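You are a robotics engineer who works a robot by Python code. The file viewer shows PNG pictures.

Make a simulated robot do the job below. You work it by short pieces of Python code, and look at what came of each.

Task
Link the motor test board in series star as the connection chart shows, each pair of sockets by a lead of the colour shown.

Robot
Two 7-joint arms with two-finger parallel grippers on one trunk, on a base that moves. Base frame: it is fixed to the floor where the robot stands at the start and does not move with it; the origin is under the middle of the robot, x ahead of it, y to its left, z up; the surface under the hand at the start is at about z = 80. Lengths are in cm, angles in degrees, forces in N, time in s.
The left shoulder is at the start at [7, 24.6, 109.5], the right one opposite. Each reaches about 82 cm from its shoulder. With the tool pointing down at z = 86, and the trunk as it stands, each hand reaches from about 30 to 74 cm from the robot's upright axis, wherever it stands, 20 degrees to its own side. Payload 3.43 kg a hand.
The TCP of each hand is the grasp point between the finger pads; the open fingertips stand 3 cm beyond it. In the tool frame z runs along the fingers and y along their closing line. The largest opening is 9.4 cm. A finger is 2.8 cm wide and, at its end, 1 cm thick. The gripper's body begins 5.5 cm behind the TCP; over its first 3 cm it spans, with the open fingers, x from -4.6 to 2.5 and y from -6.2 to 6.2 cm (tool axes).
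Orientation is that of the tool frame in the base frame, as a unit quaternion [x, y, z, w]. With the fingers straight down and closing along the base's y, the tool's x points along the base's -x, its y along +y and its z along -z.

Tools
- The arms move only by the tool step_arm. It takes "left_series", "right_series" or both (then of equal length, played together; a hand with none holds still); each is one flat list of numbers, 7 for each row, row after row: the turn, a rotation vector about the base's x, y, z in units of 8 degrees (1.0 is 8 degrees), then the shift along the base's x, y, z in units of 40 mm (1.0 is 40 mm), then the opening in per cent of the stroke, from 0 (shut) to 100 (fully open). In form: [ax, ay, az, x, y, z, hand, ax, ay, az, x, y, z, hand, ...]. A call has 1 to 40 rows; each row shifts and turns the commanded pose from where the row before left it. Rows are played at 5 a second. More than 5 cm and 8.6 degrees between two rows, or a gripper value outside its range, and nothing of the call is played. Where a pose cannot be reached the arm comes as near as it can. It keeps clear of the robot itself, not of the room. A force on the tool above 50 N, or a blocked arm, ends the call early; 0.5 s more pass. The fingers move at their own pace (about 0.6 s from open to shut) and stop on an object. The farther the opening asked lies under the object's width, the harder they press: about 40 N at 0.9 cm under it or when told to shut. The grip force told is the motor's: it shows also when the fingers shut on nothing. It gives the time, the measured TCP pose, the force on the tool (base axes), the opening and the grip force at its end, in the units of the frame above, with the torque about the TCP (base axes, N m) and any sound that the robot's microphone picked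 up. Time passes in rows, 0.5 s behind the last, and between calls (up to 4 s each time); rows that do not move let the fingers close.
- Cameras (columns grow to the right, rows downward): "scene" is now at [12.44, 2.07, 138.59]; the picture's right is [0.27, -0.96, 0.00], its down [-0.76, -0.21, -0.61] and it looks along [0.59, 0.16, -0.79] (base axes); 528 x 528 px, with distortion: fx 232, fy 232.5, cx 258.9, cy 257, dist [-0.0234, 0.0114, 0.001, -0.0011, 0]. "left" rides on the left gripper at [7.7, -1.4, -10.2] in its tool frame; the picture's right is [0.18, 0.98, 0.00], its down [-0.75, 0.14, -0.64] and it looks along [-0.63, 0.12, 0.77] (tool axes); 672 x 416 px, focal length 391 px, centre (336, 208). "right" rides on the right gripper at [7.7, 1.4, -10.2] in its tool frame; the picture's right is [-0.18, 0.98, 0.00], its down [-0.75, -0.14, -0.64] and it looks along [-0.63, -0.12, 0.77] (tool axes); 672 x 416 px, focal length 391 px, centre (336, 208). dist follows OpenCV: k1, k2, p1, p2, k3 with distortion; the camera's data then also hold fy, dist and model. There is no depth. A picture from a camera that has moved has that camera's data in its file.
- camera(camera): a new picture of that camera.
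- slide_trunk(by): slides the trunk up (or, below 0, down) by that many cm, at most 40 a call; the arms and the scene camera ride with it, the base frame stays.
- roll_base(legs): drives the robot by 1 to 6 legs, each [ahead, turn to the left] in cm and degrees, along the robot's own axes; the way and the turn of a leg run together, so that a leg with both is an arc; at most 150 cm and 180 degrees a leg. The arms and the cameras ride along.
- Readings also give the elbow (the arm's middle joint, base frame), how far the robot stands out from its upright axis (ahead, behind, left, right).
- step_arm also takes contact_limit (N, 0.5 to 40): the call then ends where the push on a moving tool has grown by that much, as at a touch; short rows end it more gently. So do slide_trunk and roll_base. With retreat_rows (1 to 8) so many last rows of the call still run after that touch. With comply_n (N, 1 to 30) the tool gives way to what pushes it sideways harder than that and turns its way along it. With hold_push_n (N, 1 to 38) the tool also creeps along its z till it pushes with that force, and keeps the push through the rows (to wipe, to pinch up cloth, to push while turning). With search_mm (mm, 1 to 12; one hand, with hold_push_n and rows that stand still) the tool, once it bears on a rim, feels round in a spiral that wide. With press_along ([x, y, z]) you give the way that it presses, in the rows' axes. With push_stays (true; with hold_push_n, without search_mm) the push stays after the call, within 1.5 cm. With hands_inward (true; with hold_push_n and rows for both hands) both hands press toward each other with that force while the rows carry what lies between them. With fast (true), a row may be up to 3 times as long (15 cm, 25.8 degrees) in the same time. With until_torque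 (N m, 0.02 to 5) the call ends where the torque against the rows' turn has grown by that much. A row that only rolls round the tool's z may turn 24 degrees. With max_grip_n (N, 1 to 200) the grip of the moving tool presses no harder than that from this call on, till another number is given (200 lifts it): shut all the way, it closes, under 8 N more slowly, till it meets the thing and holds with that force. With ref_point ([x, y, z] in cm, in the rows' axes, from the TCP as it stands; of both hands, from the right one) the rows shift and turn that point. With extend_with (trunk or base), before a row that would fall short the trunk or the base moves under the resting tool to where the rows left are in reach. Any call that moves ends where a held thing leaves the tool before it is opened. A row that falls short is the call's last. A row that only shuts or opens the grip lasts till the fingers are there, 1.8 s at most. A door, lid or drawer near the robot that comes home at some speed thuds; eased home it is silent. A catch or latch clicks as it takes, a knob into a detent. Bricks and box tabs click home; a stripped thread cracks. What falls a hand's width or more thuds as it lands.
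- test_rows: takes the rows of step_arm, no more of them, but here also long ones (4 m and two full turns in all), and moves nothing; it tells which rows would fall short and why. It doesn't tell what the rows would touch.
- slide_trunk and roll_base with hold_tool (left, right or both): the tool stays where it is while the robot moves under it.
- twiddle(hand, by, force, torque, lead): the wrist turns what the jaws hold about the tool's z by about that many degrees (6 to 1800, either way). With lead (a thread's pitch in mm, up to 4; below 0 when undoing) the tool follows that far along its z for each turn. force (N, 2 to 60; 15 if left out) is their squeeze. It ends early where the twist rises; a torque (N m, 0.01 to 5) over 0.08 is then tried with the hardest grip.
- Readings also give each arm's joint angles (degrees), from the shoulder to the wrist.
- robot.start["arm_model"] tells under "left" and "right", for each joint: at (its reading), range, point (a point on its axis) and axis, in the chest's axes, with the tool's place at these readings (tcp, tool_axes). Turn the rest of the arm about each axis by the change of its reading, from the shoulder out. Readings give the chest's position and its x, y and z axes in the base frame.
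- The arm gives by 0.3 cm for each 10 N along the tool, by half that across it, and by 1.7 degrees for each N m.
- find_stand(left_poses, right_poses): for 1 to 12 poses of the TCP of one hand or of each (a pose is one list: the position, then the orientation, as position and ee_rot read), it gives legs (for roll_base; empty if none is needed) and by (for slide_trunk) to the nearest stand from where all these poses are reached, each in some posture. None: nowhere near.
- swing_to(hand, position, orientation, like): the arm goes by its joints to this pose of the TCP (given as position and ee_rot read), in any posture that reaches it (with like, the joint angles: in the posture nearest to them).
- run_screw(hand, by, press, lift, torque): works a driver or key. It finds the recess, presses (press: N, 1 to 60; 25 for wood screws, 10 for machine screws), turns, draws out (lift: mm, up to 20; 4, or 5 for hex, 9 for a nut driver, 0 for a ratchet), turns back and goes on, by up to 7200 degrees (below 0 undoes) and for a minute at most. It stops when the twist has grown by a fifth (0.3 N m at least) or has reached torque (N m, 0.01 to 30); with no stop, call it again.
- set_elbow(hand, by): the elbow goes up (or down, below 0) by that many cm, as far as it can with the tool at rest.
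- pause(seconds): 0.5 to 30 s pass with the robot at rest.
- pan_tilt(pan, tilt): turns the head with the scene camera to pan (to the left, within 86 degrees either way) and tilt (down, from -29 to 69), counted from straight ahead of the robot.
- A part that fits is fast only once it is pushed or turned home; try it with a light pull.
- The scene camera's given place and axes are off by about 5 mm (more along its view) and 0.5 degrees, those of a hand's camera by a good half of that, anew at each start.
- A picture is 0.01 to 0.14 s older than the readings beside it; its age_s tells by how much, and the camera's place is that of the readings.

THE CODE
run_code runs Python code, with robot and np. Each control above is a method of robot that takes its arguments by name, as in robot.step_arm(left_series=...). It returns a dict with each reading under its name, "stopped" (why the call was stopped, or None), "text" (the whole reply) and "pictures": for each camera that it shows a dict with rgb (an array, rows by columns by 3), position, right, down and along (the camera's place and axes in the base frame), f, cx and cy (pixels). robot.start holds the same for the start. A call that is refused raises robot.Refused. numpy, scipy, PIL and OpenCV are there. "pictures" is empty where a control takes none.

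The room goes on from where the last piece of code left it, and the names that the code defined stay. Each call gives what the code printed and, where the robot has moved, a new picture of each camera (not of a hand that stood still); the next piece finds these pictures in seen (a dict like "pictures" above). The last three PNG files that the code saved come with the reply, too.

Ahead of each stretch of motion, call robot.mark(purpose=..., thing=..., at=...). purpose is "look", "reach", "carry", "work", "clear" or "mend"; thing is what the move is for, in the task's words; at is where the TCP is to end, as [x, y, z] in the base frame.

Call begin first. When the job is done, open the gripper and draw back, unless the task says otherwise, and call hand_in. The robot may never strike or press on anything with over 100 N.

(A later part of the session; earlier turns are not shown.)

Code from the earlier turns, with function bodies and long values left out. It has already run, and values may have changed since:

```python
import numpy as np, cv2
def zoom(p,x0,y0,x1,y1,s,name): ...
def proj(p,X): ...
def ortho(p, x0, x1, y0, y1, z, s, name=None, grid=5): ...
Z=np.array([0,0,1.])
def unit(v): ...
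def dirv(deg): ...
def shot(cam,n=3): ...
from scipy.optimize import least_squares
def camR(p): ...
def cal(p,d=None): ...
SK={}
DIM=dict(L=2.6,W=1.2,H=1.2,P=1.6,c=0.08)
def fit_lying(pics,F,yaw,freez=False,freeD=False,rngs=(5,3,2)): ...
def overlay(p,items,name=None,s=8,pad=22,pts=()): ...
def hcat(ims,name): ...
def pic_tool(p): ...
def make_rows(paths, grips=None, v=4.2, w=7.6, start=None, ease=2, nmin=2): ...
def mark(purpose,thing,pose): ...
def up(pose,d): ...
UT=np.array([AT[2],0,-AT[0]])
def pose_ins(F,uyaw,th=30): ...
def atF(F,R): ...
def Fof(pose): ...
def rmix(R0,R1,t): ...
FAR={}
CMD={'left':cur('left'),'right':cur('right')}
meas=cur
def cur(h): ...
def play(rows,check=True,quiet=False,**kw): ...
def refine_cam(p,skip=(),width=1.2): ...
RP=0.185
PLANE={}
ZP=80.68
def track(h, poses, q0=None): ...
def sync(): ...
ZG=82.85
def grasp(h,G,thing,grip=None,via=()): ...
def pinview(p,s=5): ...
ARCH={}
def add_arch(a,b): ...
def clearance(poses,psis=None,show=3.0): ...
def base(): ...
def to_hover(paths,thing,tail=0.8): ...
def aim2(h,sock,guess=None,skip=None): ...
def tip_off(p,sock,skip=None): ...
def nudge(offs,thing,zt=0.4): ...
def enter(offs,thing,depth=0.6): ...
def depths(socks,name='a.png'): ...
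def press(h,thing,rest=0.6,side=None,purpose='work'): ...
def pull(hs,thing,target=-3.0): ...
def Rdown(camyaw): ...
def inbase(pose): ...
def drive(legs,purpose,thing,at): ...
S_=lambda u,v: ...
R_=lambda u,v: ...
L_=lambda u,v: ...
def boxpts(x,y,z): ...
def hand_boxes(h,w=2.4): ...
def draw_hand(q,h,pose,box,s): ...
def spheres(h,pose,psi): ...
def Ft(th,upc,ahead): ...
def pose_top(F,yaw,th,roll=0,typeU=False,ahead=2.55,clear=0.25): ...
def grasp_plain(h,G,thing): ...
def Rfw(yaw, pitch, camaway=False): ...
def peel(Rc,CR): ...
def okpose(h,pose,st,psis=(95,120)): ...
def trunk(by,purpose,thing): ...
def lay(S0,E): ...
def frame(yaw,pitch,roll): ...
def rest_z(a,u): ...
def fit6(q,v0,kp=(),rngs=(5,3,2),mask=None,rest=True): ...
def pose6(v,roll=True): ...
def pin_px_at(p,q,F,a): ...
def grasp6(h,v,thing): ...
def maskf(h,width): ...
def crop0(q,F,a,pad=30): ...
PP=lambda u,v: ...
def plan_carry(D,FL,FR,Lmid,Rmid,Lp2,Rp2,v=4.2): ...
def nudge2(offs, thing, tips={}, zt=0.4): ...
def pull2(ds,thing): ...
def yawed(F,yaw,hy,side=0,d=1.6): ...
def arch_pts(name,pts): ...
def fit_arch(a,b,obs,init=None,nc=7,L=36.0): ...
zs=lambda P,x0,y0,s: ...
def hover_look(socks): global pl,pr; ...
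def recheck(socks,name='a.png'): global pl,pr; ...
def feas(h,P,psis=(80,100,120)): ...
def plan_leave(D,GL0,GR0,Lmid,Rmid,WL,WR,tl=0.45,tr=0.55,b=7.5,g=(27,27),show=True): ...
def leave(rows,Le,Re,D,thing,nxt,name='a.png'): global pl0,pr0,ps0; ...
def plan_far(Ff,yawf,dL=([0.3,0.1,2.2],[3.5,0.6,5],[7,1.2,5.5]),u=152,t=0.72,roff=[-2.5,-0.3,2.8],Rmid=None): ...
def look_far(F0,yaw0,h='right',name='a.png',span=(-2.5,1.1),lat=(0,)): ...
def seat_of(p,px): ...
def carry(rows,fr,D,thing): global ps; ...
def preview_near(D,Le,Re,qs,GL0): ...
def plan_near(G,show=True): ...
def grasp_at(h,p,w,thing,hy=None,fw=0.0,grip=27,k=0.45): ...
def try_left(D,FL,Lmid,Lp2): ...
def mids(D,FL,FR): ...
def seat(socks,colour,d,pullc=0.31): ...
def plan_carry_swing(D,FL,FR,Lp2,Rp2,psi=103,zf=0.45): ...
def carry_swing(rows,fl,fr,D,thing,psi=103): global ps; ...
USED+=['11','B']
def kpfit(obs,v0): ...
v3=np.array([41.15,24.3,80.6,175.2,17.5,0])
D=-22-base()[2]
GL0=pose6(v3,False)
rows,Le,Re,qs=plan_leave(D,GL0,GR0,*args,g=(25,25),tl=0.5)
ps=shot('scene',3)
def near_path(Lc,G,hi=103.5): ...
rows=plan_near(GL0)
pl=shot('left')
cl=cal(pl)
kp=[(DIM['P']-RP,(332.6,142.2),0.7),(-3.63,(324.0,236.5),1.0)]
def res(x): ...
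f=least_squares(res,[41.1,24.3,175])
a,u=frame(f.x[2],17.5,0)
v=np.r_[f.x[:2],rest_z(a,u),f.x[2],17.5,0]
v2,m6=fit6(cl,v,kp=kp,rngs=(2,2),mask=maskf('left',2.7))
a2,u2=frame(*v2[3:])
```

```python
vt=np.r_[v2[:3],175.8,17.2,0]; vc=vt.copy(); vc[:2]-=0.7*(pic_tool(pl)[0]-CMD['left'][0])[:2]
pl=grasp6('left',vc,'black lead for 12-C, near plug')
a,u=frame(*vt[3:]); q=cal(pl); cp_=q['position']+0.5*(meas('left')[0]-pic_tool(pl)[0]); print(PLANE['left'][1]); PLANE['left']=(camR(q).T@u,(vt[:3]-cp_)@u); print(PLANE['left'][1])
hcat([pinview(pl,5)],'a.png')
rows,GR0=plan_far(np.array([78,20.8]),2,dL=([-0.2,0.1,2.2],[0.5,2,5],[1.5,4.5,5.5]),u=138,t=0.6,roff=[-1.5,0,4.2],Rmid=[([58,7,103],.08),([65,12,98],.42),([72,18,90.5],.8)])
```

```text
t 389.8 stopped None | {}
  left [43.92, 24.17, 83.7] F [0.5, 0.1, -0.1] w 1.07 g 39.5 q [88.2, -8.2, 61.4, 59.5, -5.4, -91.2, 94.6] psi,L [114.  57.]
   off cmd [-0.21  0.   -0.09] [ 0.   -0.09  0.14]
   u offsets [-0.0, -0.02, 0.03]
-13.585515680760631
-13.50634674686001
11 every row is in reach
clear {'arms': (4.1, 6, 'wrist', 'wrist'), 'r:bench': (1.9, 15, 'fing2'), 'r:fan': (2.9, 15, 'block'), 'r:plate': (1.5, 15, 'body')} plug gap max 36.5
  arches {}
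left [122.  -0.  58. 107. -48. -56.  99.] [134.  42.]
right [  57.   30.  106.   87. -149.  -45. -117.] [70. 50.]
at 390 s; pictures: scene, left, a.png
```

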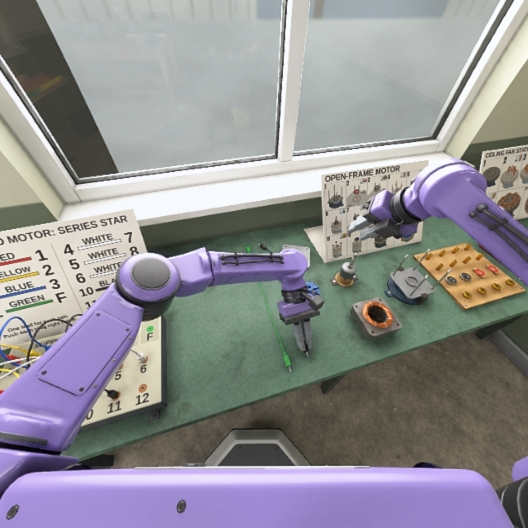

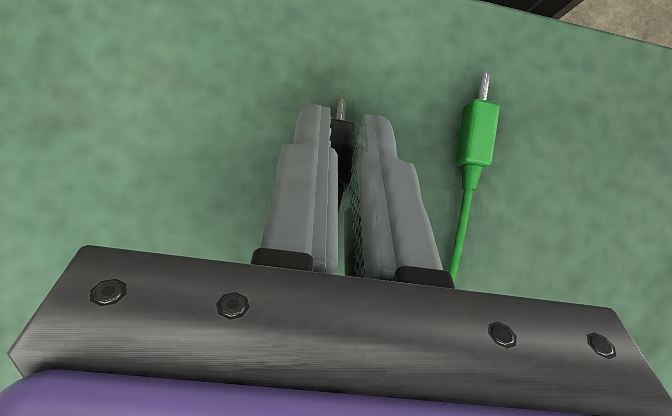

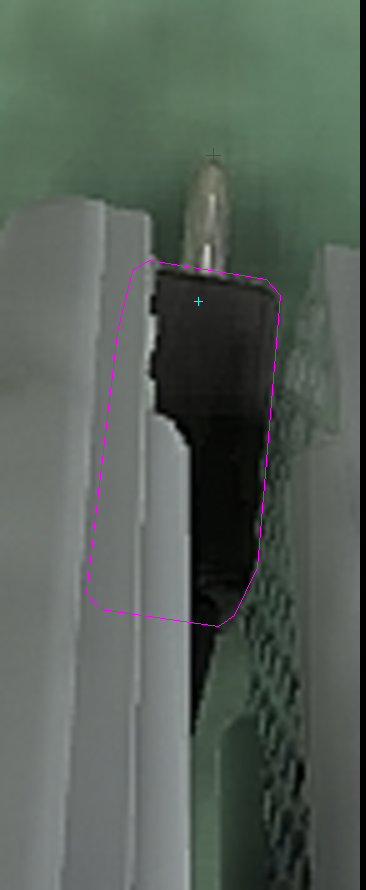

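```python
rows,GR0=plan_far(np.array([78,20.5]),2,dL=([-0.4,0.1,2.2],[-0.6,2,5],[-0.6,4.5,5.5]),u=138,t=0.6,roff=[-1.5,0,4.2],Rmid=[([58,7,103],.08),([65,12,98],.42),([72,18,90.5],.8)])
mark('reach','black lead for 12-C, far plug',GR0); r=play(rows)
pr=shot('right'); ortho(cal(pr),68,88,10,30,80.7,40,'a.png',1); ps=shot('scene'); ortho(cal(ps),34,90,0,40,80.3,14,'b.png',5)
```

```text
11 every row is in reach
clear {'arms': (4.5, 6, 'wrist', 'wrist'), 'r:bench': (1.9, 15, 'fing2'), 'r:fan': (2.7, 15, 'block'), 'r:plate': (1.3, 15, 'body')} plug gap max 38.6
  arches {}
left [124.  -3.  59. 109. -48. -55. 102.] [135.  41.]
right [  57.   30.  106.   87. -149.  -45. -117.] [70. 50.]
t 392.7 stopped None | {}
  left [40.72, 29.36, 90.47] F [-0.2, -0.6, 0.4] w 1.07 g 40.0 q [122.9, -2.1, 59.8, 108.6, -48.1, -56.0, 102.4] psi,L [134.  41.]
  right [72.7, 20.24, 86.58] F [-0.5, 0.5, -0.4] w 2.52 g 0.1 q [56.2, 30.8, 106.4, 87.0, -150.3, -43.8, -116.5] psi,L [70. 49.]
   off cmd [-0.08  0.03  0.13] [ 0.29  0.22 -0.02]
   off cmd [-0.18 -0.13 -0.47] [ 0.24 -0.25  0.12]
at 393 s; pictures: scene, right, left, a.png, b.png
```

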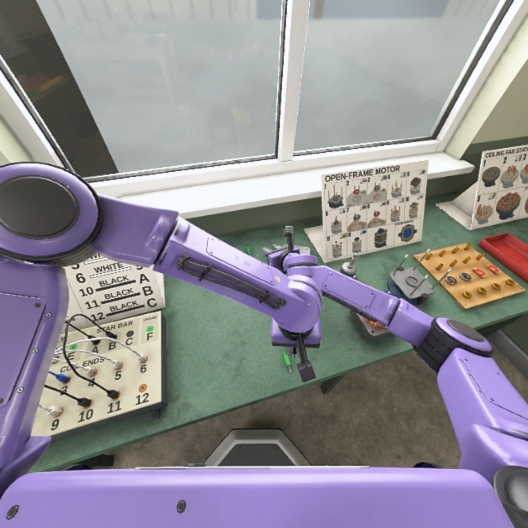

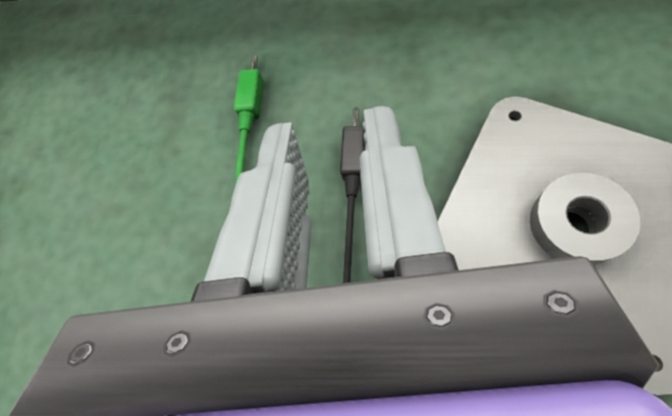

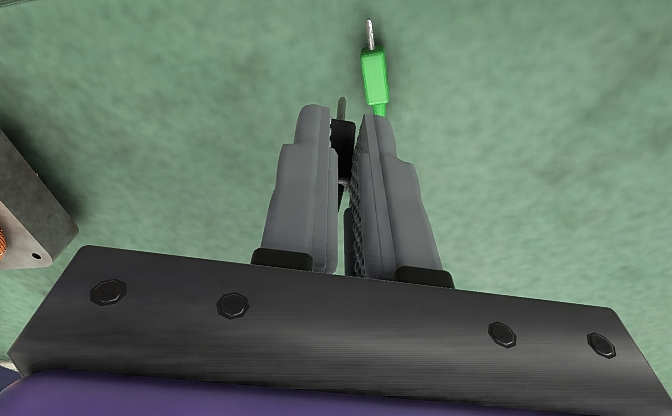

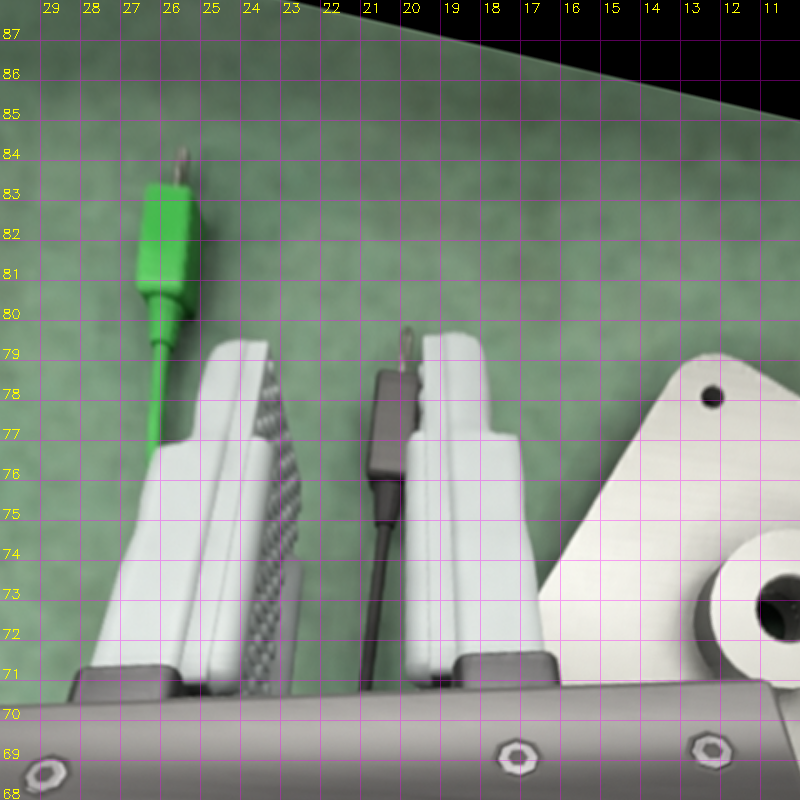

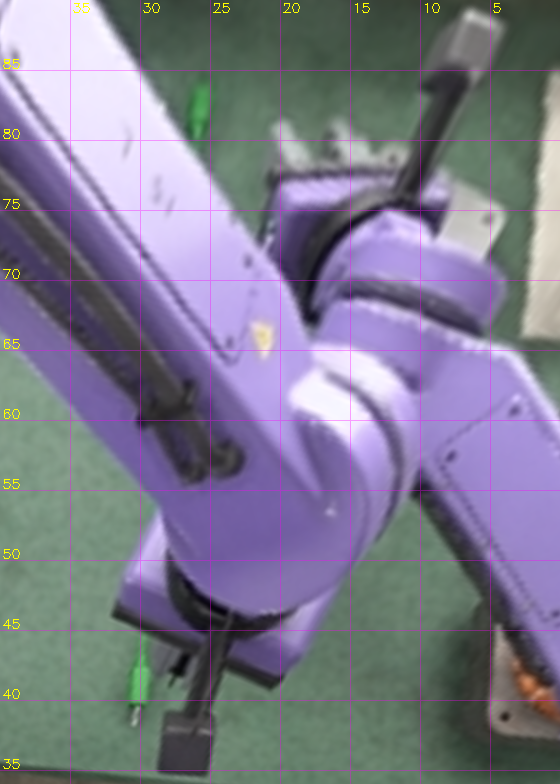

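```python
cr=cal(pr); w,m,n=fit_lying([cr],np.r_[78.4,19.98,ZP],-5,rngs=(3,2,2)); print(w[:4].round(2),m,n)
v,m6=fit6(cr,np.r_[w[:4],0,0],kp=[(DIM['P']-RP,(356.5,111),1.0),(-3.63,(351.5,194),1.5)],rngs=(3,2,2),mask=maskf('right',2.52)); print(v.round(2),m6,(pic_tool(pr)[0]-CMD['right'][0]).round(2))
wg,m,n=fit_lying([cr],FAR['g'][:3],FAR['g'][3],rngs=(5,3,2)); print('green',wg[:4].round(2))
a,u=frame(*v[3:]); hcat([overlay(cr,[(w[:3],dirv(w[3]),Z)],s=7,pad=25),overlay(cr,[(v[:3],a,u)],s=7,pad=25)],'a.png')
G=yawed(w[:3],w[3],w[3]+2); _,p2=make_rows({'right':[G]}); clearance(p2); print(track('right',p2['right'])[-1])
```

```text
[78.47 20.   80.68 -5.96] 0.504109874322804 116
[78.44 20.02 80.74 -5.07  2.72  9.76] 0.9827853247375431 [-0.16 -0.04 -0.49]
green [82.94 25.56 80.7  -6.15]
clear {'arms': (5.2, 3, 'body', 'fore'), 'r:bench': (2.0, 3, 'fing2'), 'r:plate': (1.7, 3, 'body')} plug gap max 39.2
  arches {}
(array([  53.12648035,   22.66590128,  107.8113848 ,   75.93532379, -159.31867259,  -44.37100225, -110.35297526]), np.float64(0.00023520692579128333))
at 393 s; pictures: a.png
```

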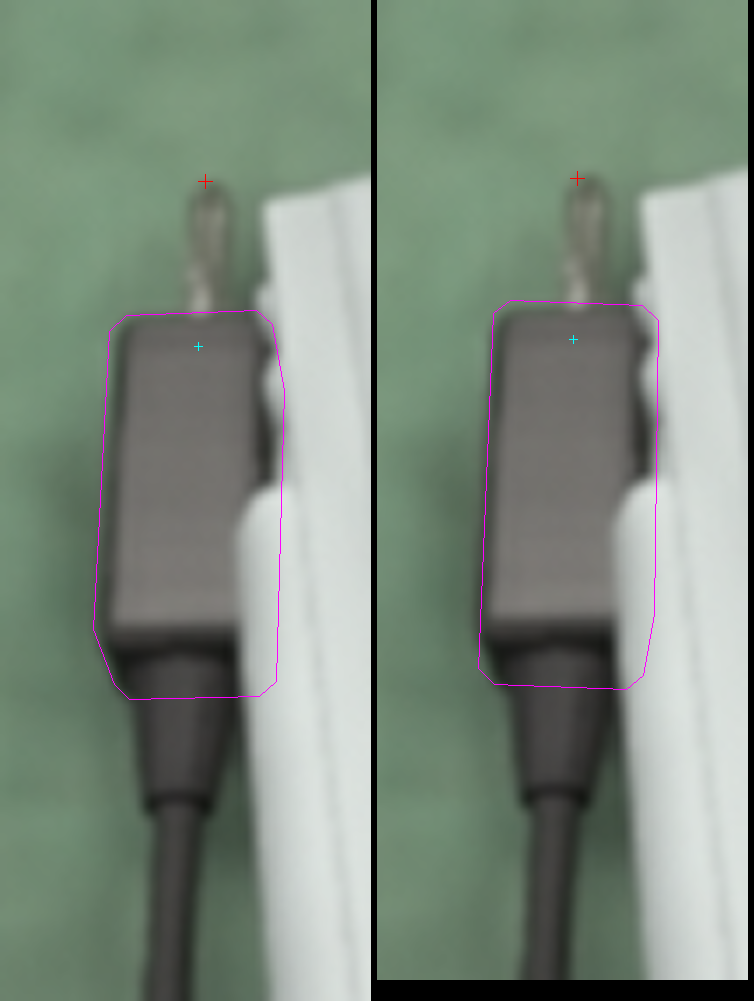

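```python
FAR['g']=wg
e=pic_tool(pr)[0]-CMD['right'][0]; G=yawed(np.array([78.45,19.97,ZP])-0.7*e*[1,1,0],-6,-3); G[0][2]=ZG+0.15
pr=grasp('right',G,'black lead for 12-C, far plug',27); hcat([pinview(pr,5)],'a.png')
uL,uR=172,-48
FL=pose_ins([44.5,65,106],167); FR=pose_ins([62,64,106],uR)
HL=pose_ins(SK['12']+[0,0,2.35],uL); HR=pose_ins(SK['C']+[0,0,2.4],uR)
Lp2=[up(HL,[-1.5,0,9]),HL]; Rp2=[up(HR,[0.5,-0.8,9]),HR]
D=31-base()[2]
rows,fr=plan_carry(D,FL,FR,*mids(D,FL,FR),Lp2,Rp2)
```

```text
t 394.4 stopped None | {}
  right [74.47, 20.21, 82.73] F [0.1, -1.3, 0.9] w 1.09 g 40.2 q [53.7, 24.3, 106.4, 77.3, -159.2, -42.8, -110.1] psi,L [67. 53.]
   off cmd [-0.48 -0.06 -0.27] [ 0.26 -0.26  0.24]
   z cmd/read/cam 83.0 82.73 82.63
formation [ 44.2  34.2 106. ] [ 53.9  19.6 106. ] 19
every row is in reach
clear {'arms': (5.3, 0, 'body', 'fore'), 'r:bench': (2.1, 0, 'fing2'), 'r:plate': (1.7, 0, 'body')} plug gap max 39.2
  arches {}
sweep {}
left [140.  32.  76. 133. -56. -65.  74.] -> [ 122.    9.   54.  132. -110.  -53.  113.] 0.0 [130.  31.] [ 27.  89. 127.]
right [  77.   45.  127.   95.  -30. -123.   -4.] -> [  49.   42.  129.   97.  -60. -103.  -25.] 0.0 [61. 46.] [ 57.  27. 100.]
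clear {'arms': (13.9, 6, 'finger', 'fing2'), 'l:plug11': (2.1, 7, 'fing2')} plug gap max 17.5
  arches {}
at 395 s; pictures: scene, right, a.png
```

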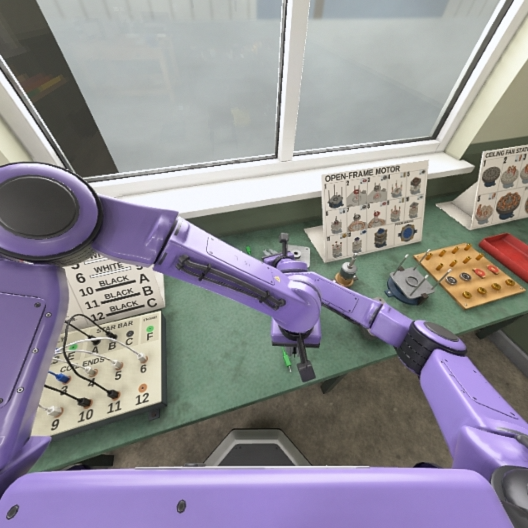

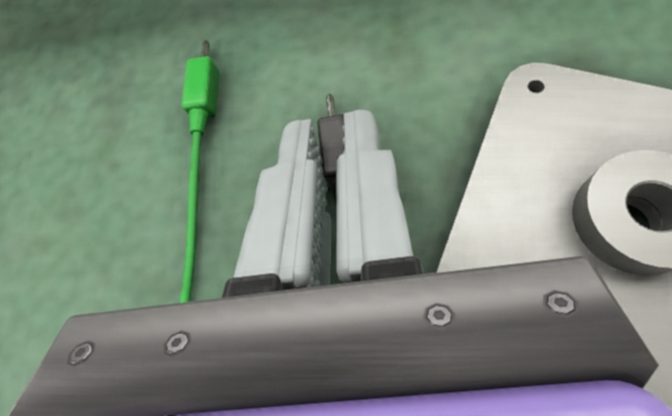

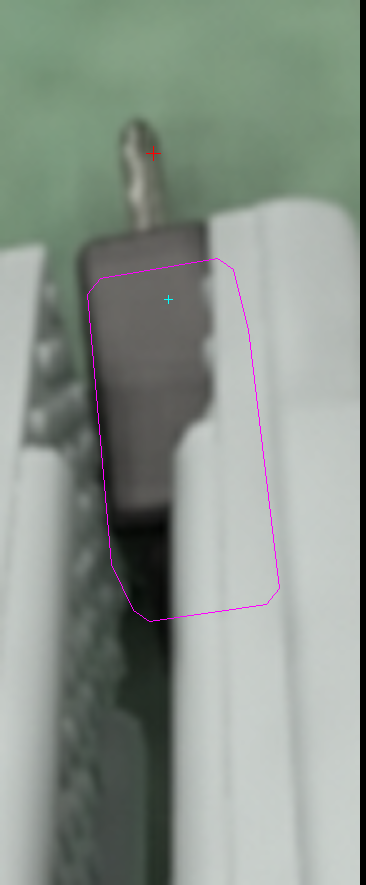

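```python
q=cal(pr); PLANE['right']=(camR(q).T@Z,ZP-(q['position'][2]+0.6*(meas('right')[0][2]-pic_tool(pr)[0][2])))
HR=pose_ins(SK['C']+[0,0,2.65],uR); Rp2=[up(HR,[0.5,-0.8,9]),HR]
thing='black lead to sockets 12 and C'
r=carry(rows,fr,D,thing)
```

```text
t 399.1 stopped None | {}
  left [42.97, 35.97, 109.54] F [0.1, 0.2, -0.3] w 1.07 g 40.0 q [140.7, 31.6, 76.1, 133.3, -56.0, -64.9, 75.0] psi,L [129.  30.]
  right [53.12, 17.43, 109.45] F [0.3, -0.2, 0.1] w 1.08 g 40.4 q [81.8, 48.2, 120.5, 96.7, -29.3, -118.2, -8.0] psi,L [70. 46.]
   off cmd [-0.3  -0.16 -0.08] [ 0.41  0.04 -0.1 ]
   off cmd [-0.42 -0.05 -0.17] [-0.37  0.01 -0.38]
turn None [12.61 49.9  30.5 ] {'left': array([ 0.21,  0.08, -0.06]), 'right': array([ 0.23, -0.  , -0.1 ])}
at 402 s; pictures: scene, right, left, b.png
```

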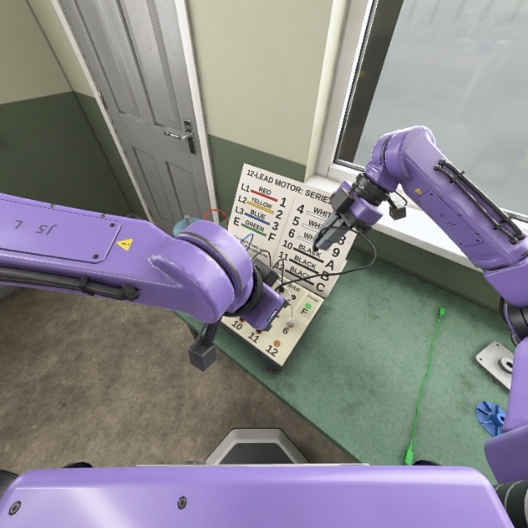

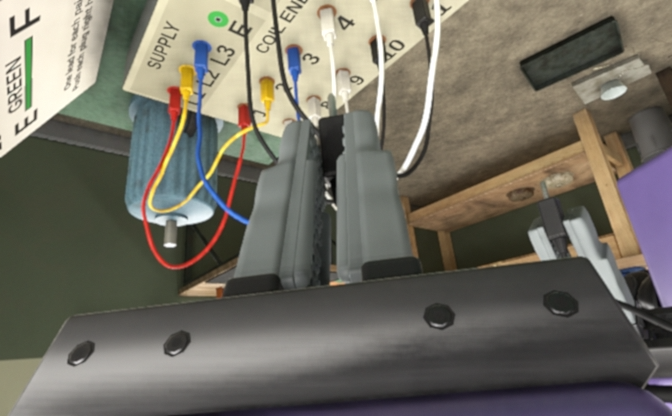

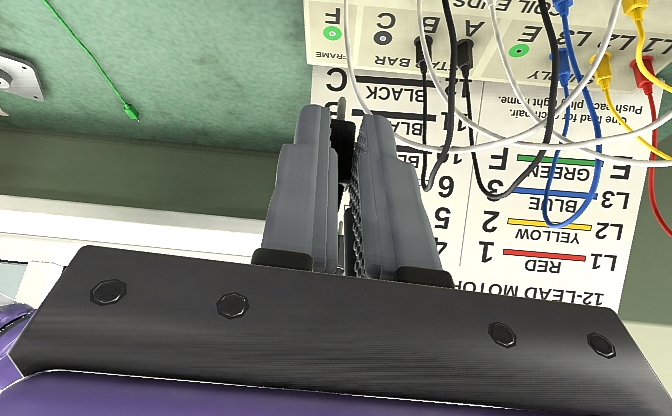

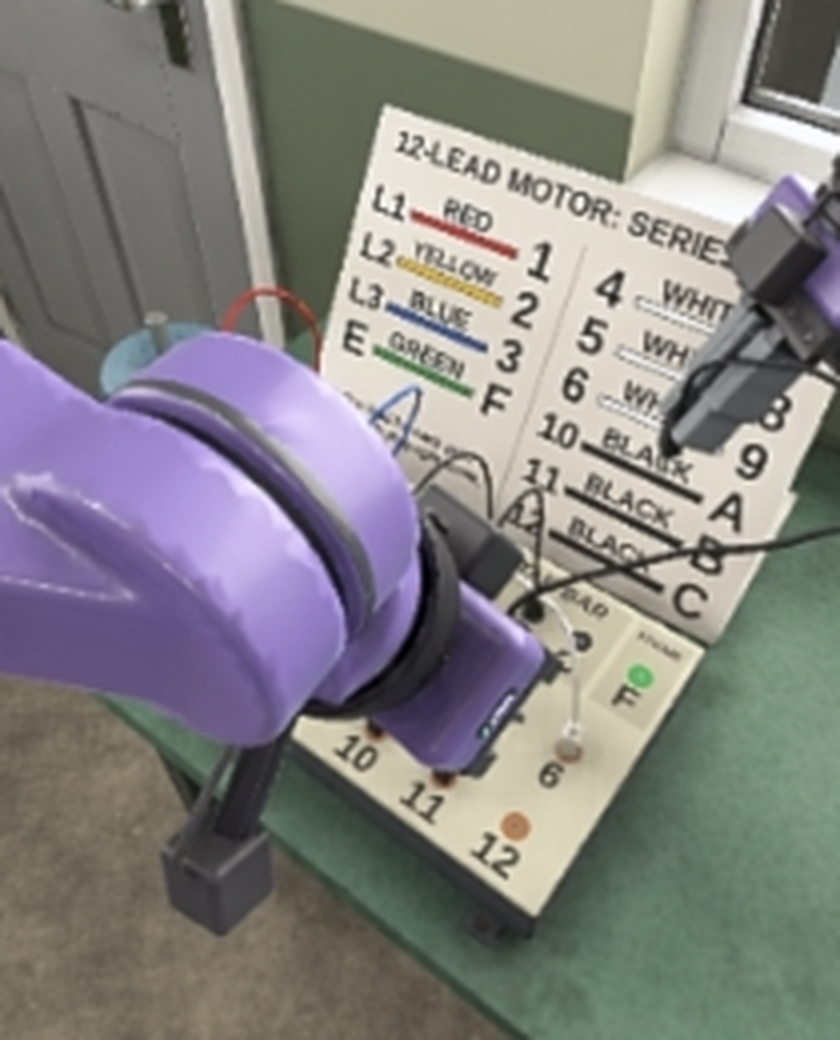

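```python
ps=shot('scene',3); zoom(ps,260,170,420,320,6,'a.png'); pr=shot('right',2); zoom(pr,500,170,672,416,4,'b.png')
```

```text
at 402 s; pictures: a.png, b.png
```

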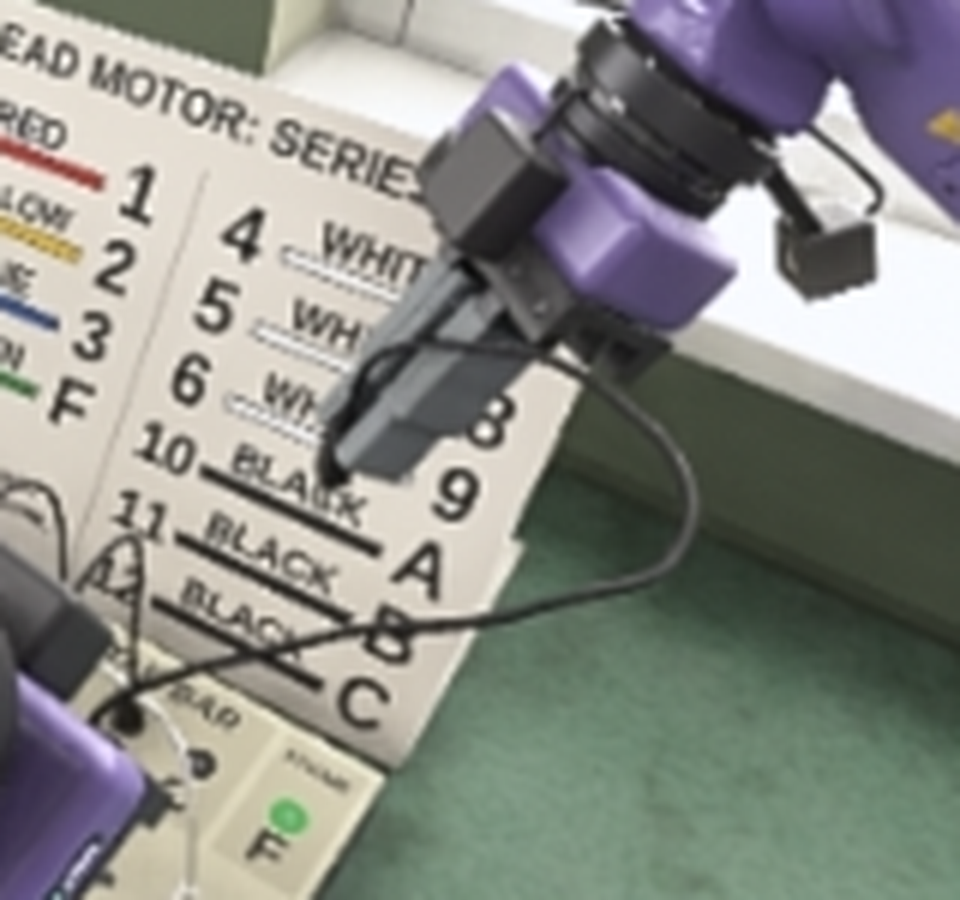

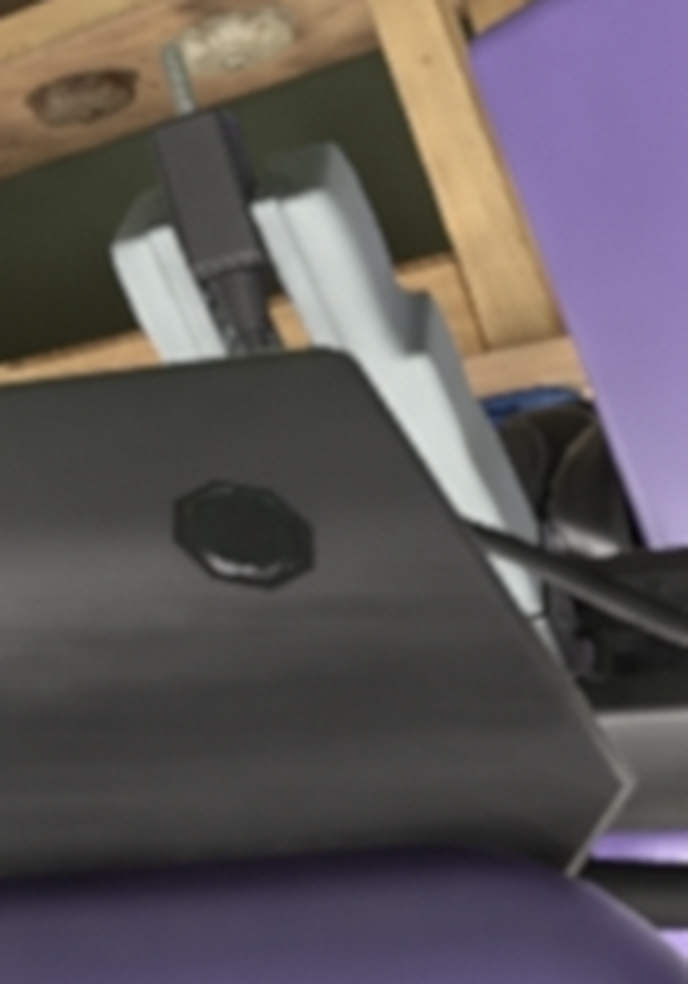

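```python
SK_keep=dict(SK); fL=Fof(meas('left')); fR=Fof(meas('right'))
def fit_free(fa,fb,obs,init):
    g=globals(); old=g['SK']; g['SK']=dict(old,_a=fa,_b=fb)
    try: C=fit_arch('_a','_b',obs,init=init)
    finally: g['SK']=old
    ARCH.pop('_a-_b'); return C
t=np.linspace(0,1,40)[:,None]; A=fL+[0,0,3.65]; B_=fR+[0,0,3.3]; init=A+(B_-A)*t+np.sin(np.pi*t)**0.6*np.array([0,-12,3])
C=fit_free(fL,fR-[0,0,.3],[(cal(ps),zs([(105,712),(150,685),(260,655),(370,630),(480,622),(580,598),(660,570),(693,510),(675,450),(625,402),(560,362),(480,345),(410,345),(372,365),(352,410)],260,170,6)),(cal(pr),zs([(470,525),(560,570),(680,632)],500,170,4))],init)
print((C[::8]-fR+SK['C']).round(1).tolist())
```

```text
_a _b res 0.41 len 36.4
[[44.4, 64.8, 109.5], [45.8, 63.3, 112.2], [47.6, 60.5, 113.8], [49.3, 57.4, 114.7], [51.7, 54.6, 115.0], [54.8, 52.7, 114.9], [58.4, 53.3, 114.6], [60.9, 55.8, 114.3], [61.8, 59.4, 114.0], [61.8, 62.5, 112.3]]
[[43.4, 67.4, 88.9], [44.1, 66.6, 90.8], [45.4, 65.0, 92.2], [46.6, 63.0, 93.2], [47.7, 61.0, 93.9], [49.0, 59.0, 94.2], [50.7, 57.1, 94.4], [52.7, 55.7, 94.3], [55.0, 55.2, 94.2], [57.4, 55.8, 94.0], [59.2, 57.3, 93.8], [60.4, 59.5, 93.6], [60.8, 61.9, 93.3], [60.8, 64.2, 92.5], [60.9, 65.6, 90.6]]
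at 402 s; pictures: none, as the robot has not moved
```

```python
r=to_hover({'left':Lp2,'right':Rp2},thing)
O=hover_look({'left':'12','right':'C'})
```

```text
t 404.4 stopped None | {}
  left [44.51, 64.13, 91.0] F [0.3, 0.1, -0.8] w 1.07 g 39.8 q [124.2, 11.7, 57.3, 132.6, -102.9, -53.9, 109.1] psi,L [130.  31.]
  right [62.8, 64.65, 91.4] F [0.3, 0.0, -0.1] w 1.08 g 40.4 q [60.5, 45.8, 118.9, 97.8, -54.6, -98.7, -25.4] psi,L [70. 46.]
   off cmd [ 0.16  0.03 -0.15] [ 0.03  0.14 -0.07]
   off cmd [ 0.39  0.2  -0.05] [-0.36 -0.24 -0.34]
left 12 rings ['12', 'E'] e [-0.05 -0.02 -0.05 -0.02  0.01  0.01] px [341.9 101.1] 11.1 tip-socket [0.04 0.02 0.98] axis [-0.005  0.002 -1.   ]
right C rings ['12', 'E', 'C'] e [ 0.14  0.05  0.01 -0.02  0.03 -0.06] px [331.   97.9] 8.4 tip-socket [ 0.38 -0.01  0.98] axis [ 0.001  0.    -1.   ]
at 404 s; pictures: scene, right, left, a.png
```

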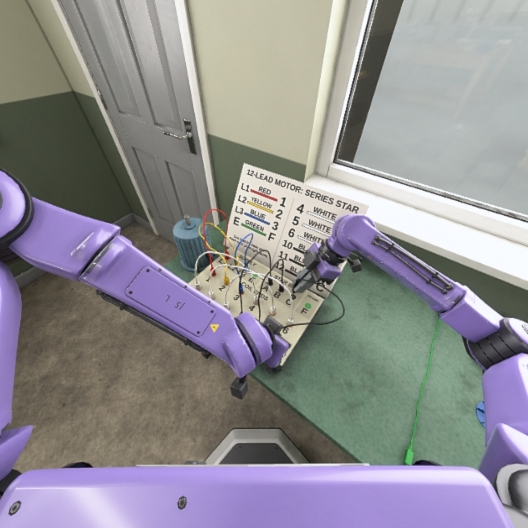

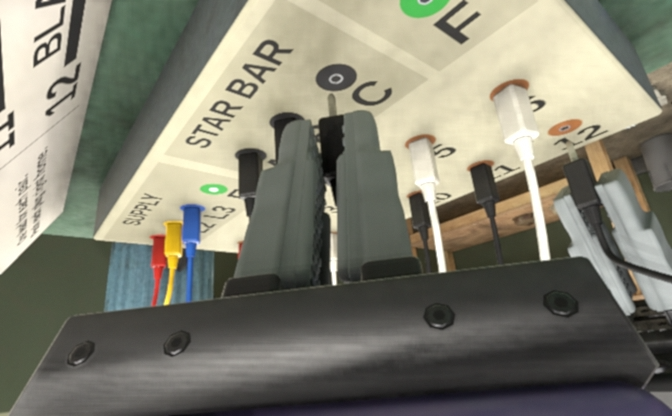

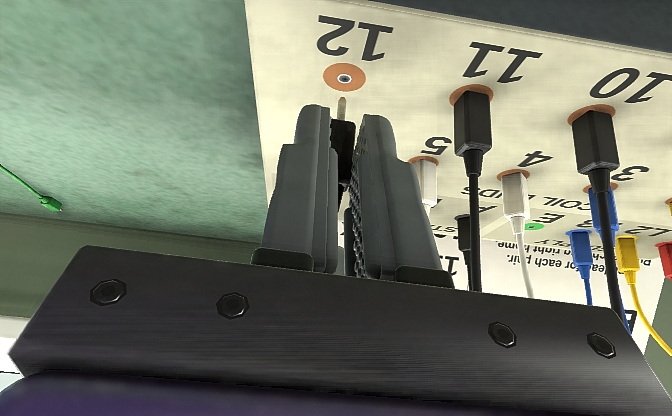

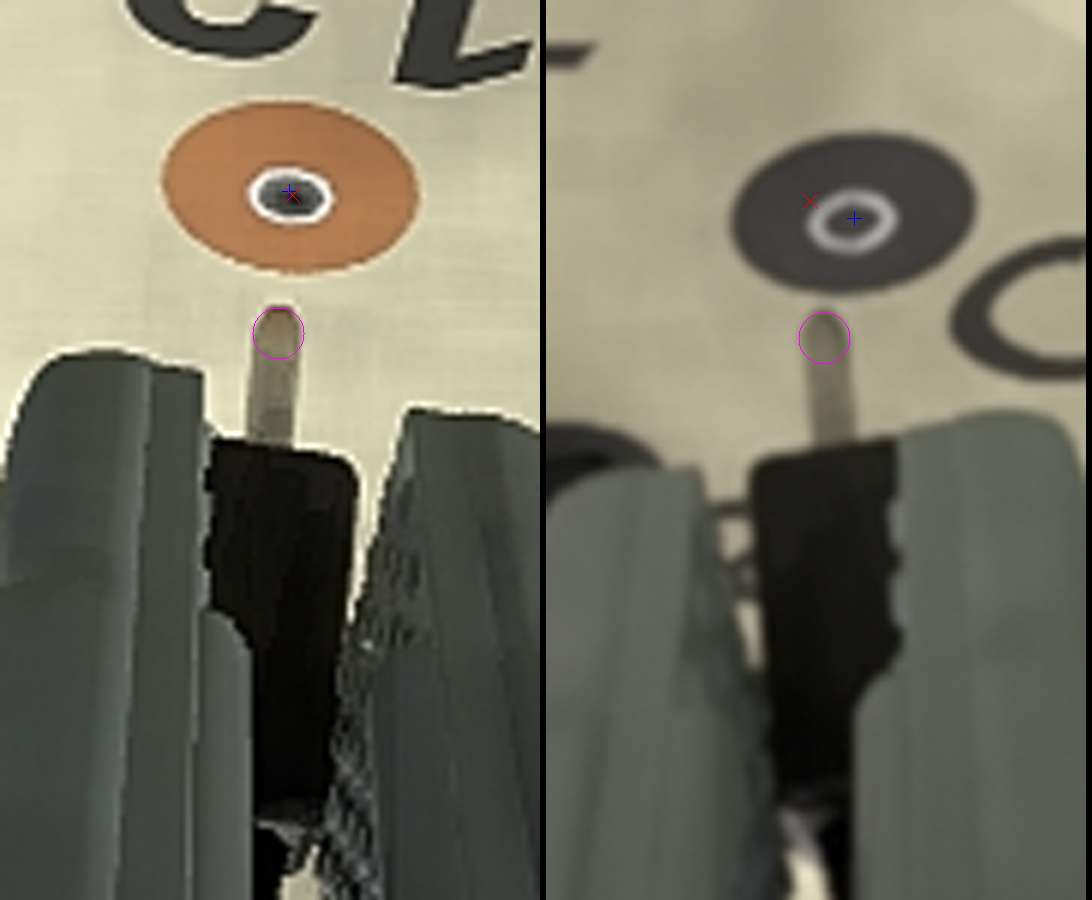

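```python
ol,ql,_=tip_off(pl,'12'); qr=refine_cam(pr,USED)[0]; T0=SK['12']+ol; ry=unit(T0+[0,0,RP]-ql['position']); u=unit(cur('left')[1]@UT); ims=[]
for back_,tilt in ((0,0),(-0.1,-2),(0.1,2)):
    a=unit(-Z*np.cos(np.radians(tilt))+u*np.sin(np.radians(tilt))); uu=unit(u-a*(u@a)); T2=T0-ry*back_; print((T2-SK['12']).round(2))
    ims.append(overlay(qr,[(T2-a*DIM['P'],a,uu)],s=8,pad=14))
hcat(ims,'a.png')
```

```text
[0.04 0.02 0.98]
[0.12 0.01 0.92]
[-0.04  0.02  1.03]
at 404 s; pictures: a.png
```

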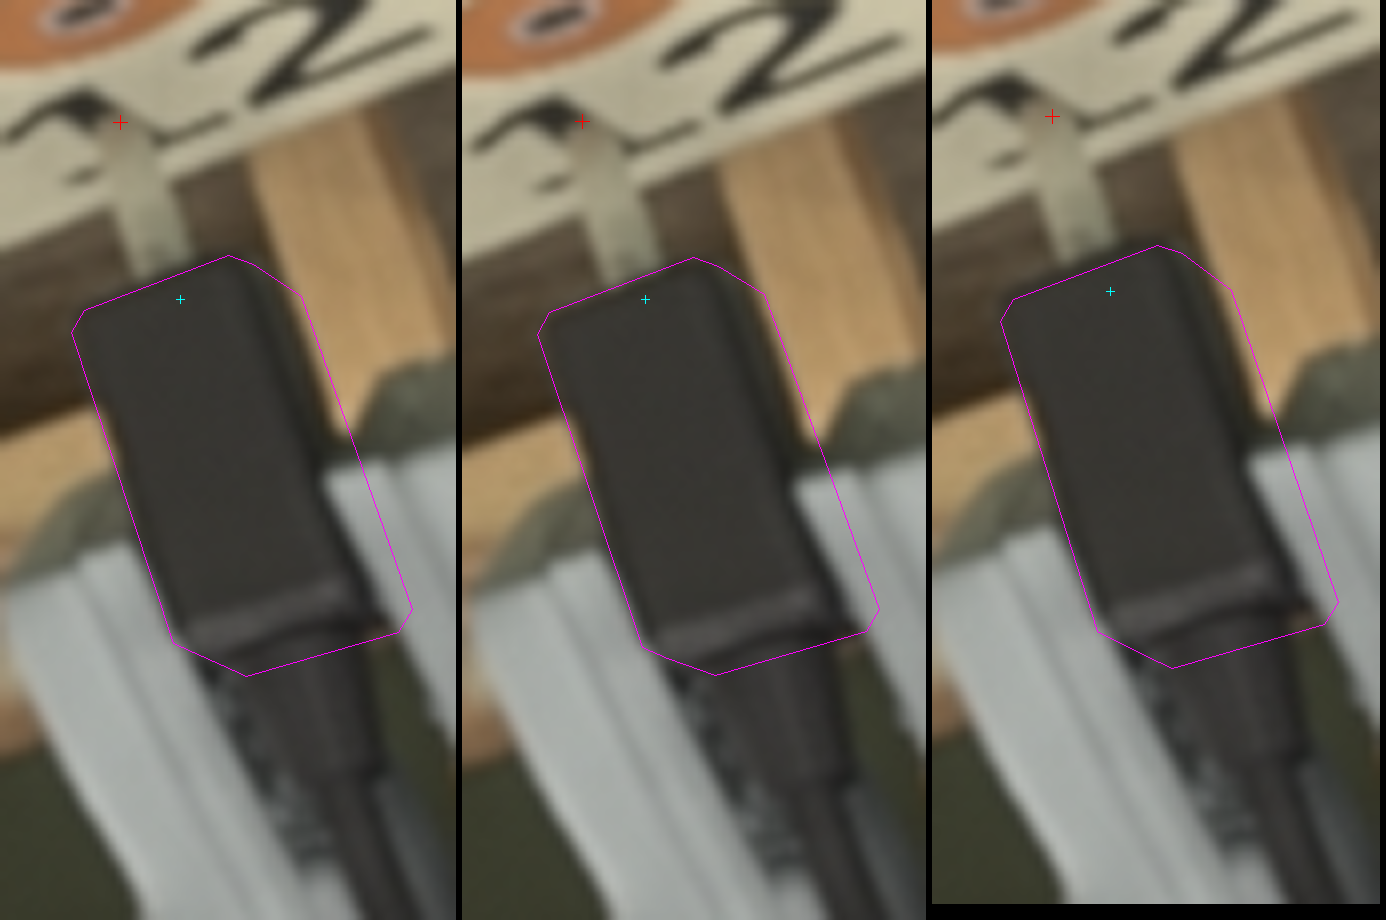

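```python
bias={'left':0.03*dirv(uL),'right':-0.08*dirv(uR)}
r=nudge2({h:(o-bias[h])*[.8,.8,1] for h,o in O.items()},thing,zt=0.42)
O=recheck({'left':'12','right':'C'})
```

```text
left 12 [0.1  0.04 0.57] ['12']
right C [-0.03 -0.18  0.41] ['12', 'E', 'C']
at 406 s; pictures: scene, right, left, a.png
```

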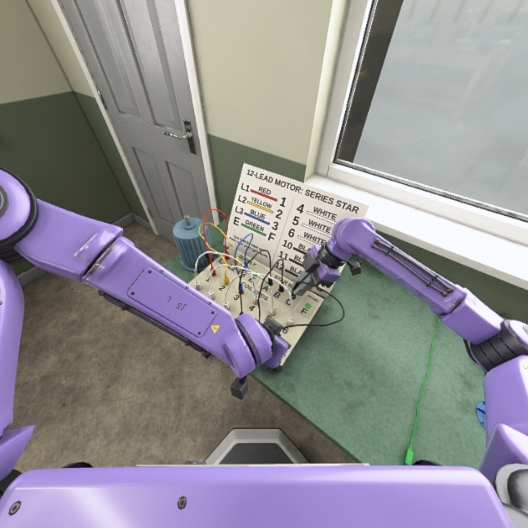

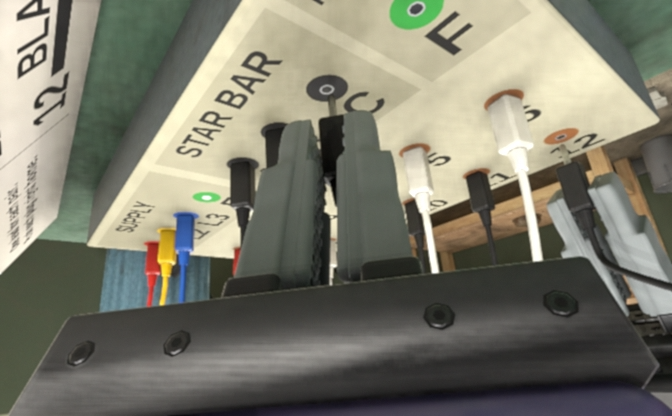

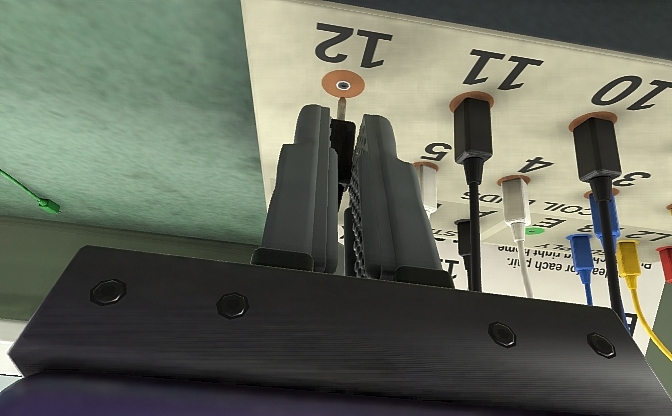

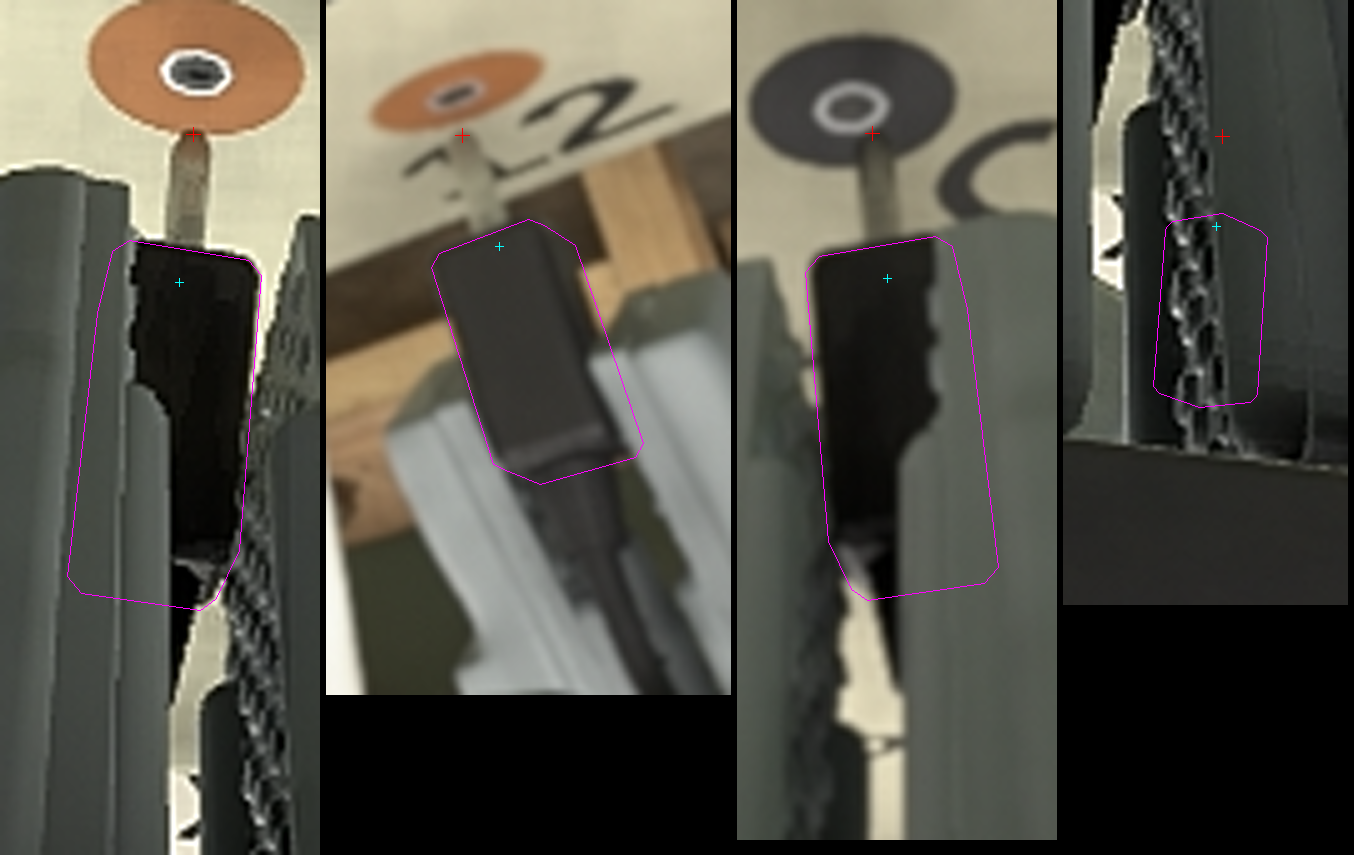

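```python
O={'left':np.array([0.1,0.03,0.55]),'right':np.array([0.0,-0.19,0.43])}
r=enter(O,'black lead into sockets 12 and C')
d=depths({'left':'12','right':'C'})
```

```text
t 407.3 stopped stopped in row 6 (right hand): the force on the tool changed by as much as was asked; the commanded pose now lies on the row's line, as far along as the tool got | {}
  left [44.45, 64.19, 89.64] F [-0.8, -0.1, -0.9] w 1.07 g 39.8 q [122.2, 10.6, 56.0, 132.1, -106.0, -54.3, 111.3] psi,L [129.  31.]
  right [62.5, 64.62, 90.16] F [1.2, -2.0, -1.3] w 1.08 g 40.3 q [58.4, 45.5, 119.4, 98.1, -56.6, -98.0, -26.0] psi,L [69. 46.]
   off cmd [0. 0. 0.] [0. 0. 0.]
   off cmd [0. 0. 0.] [0. 0. 0.]
left 12 tip-socket [-0.14 -0.04 -0.46] []
right C tip-socket [ 0.08 -0.05 -0.34] ['12', 'E']
at 407 s; pictures: scene, right, left, a.png
```

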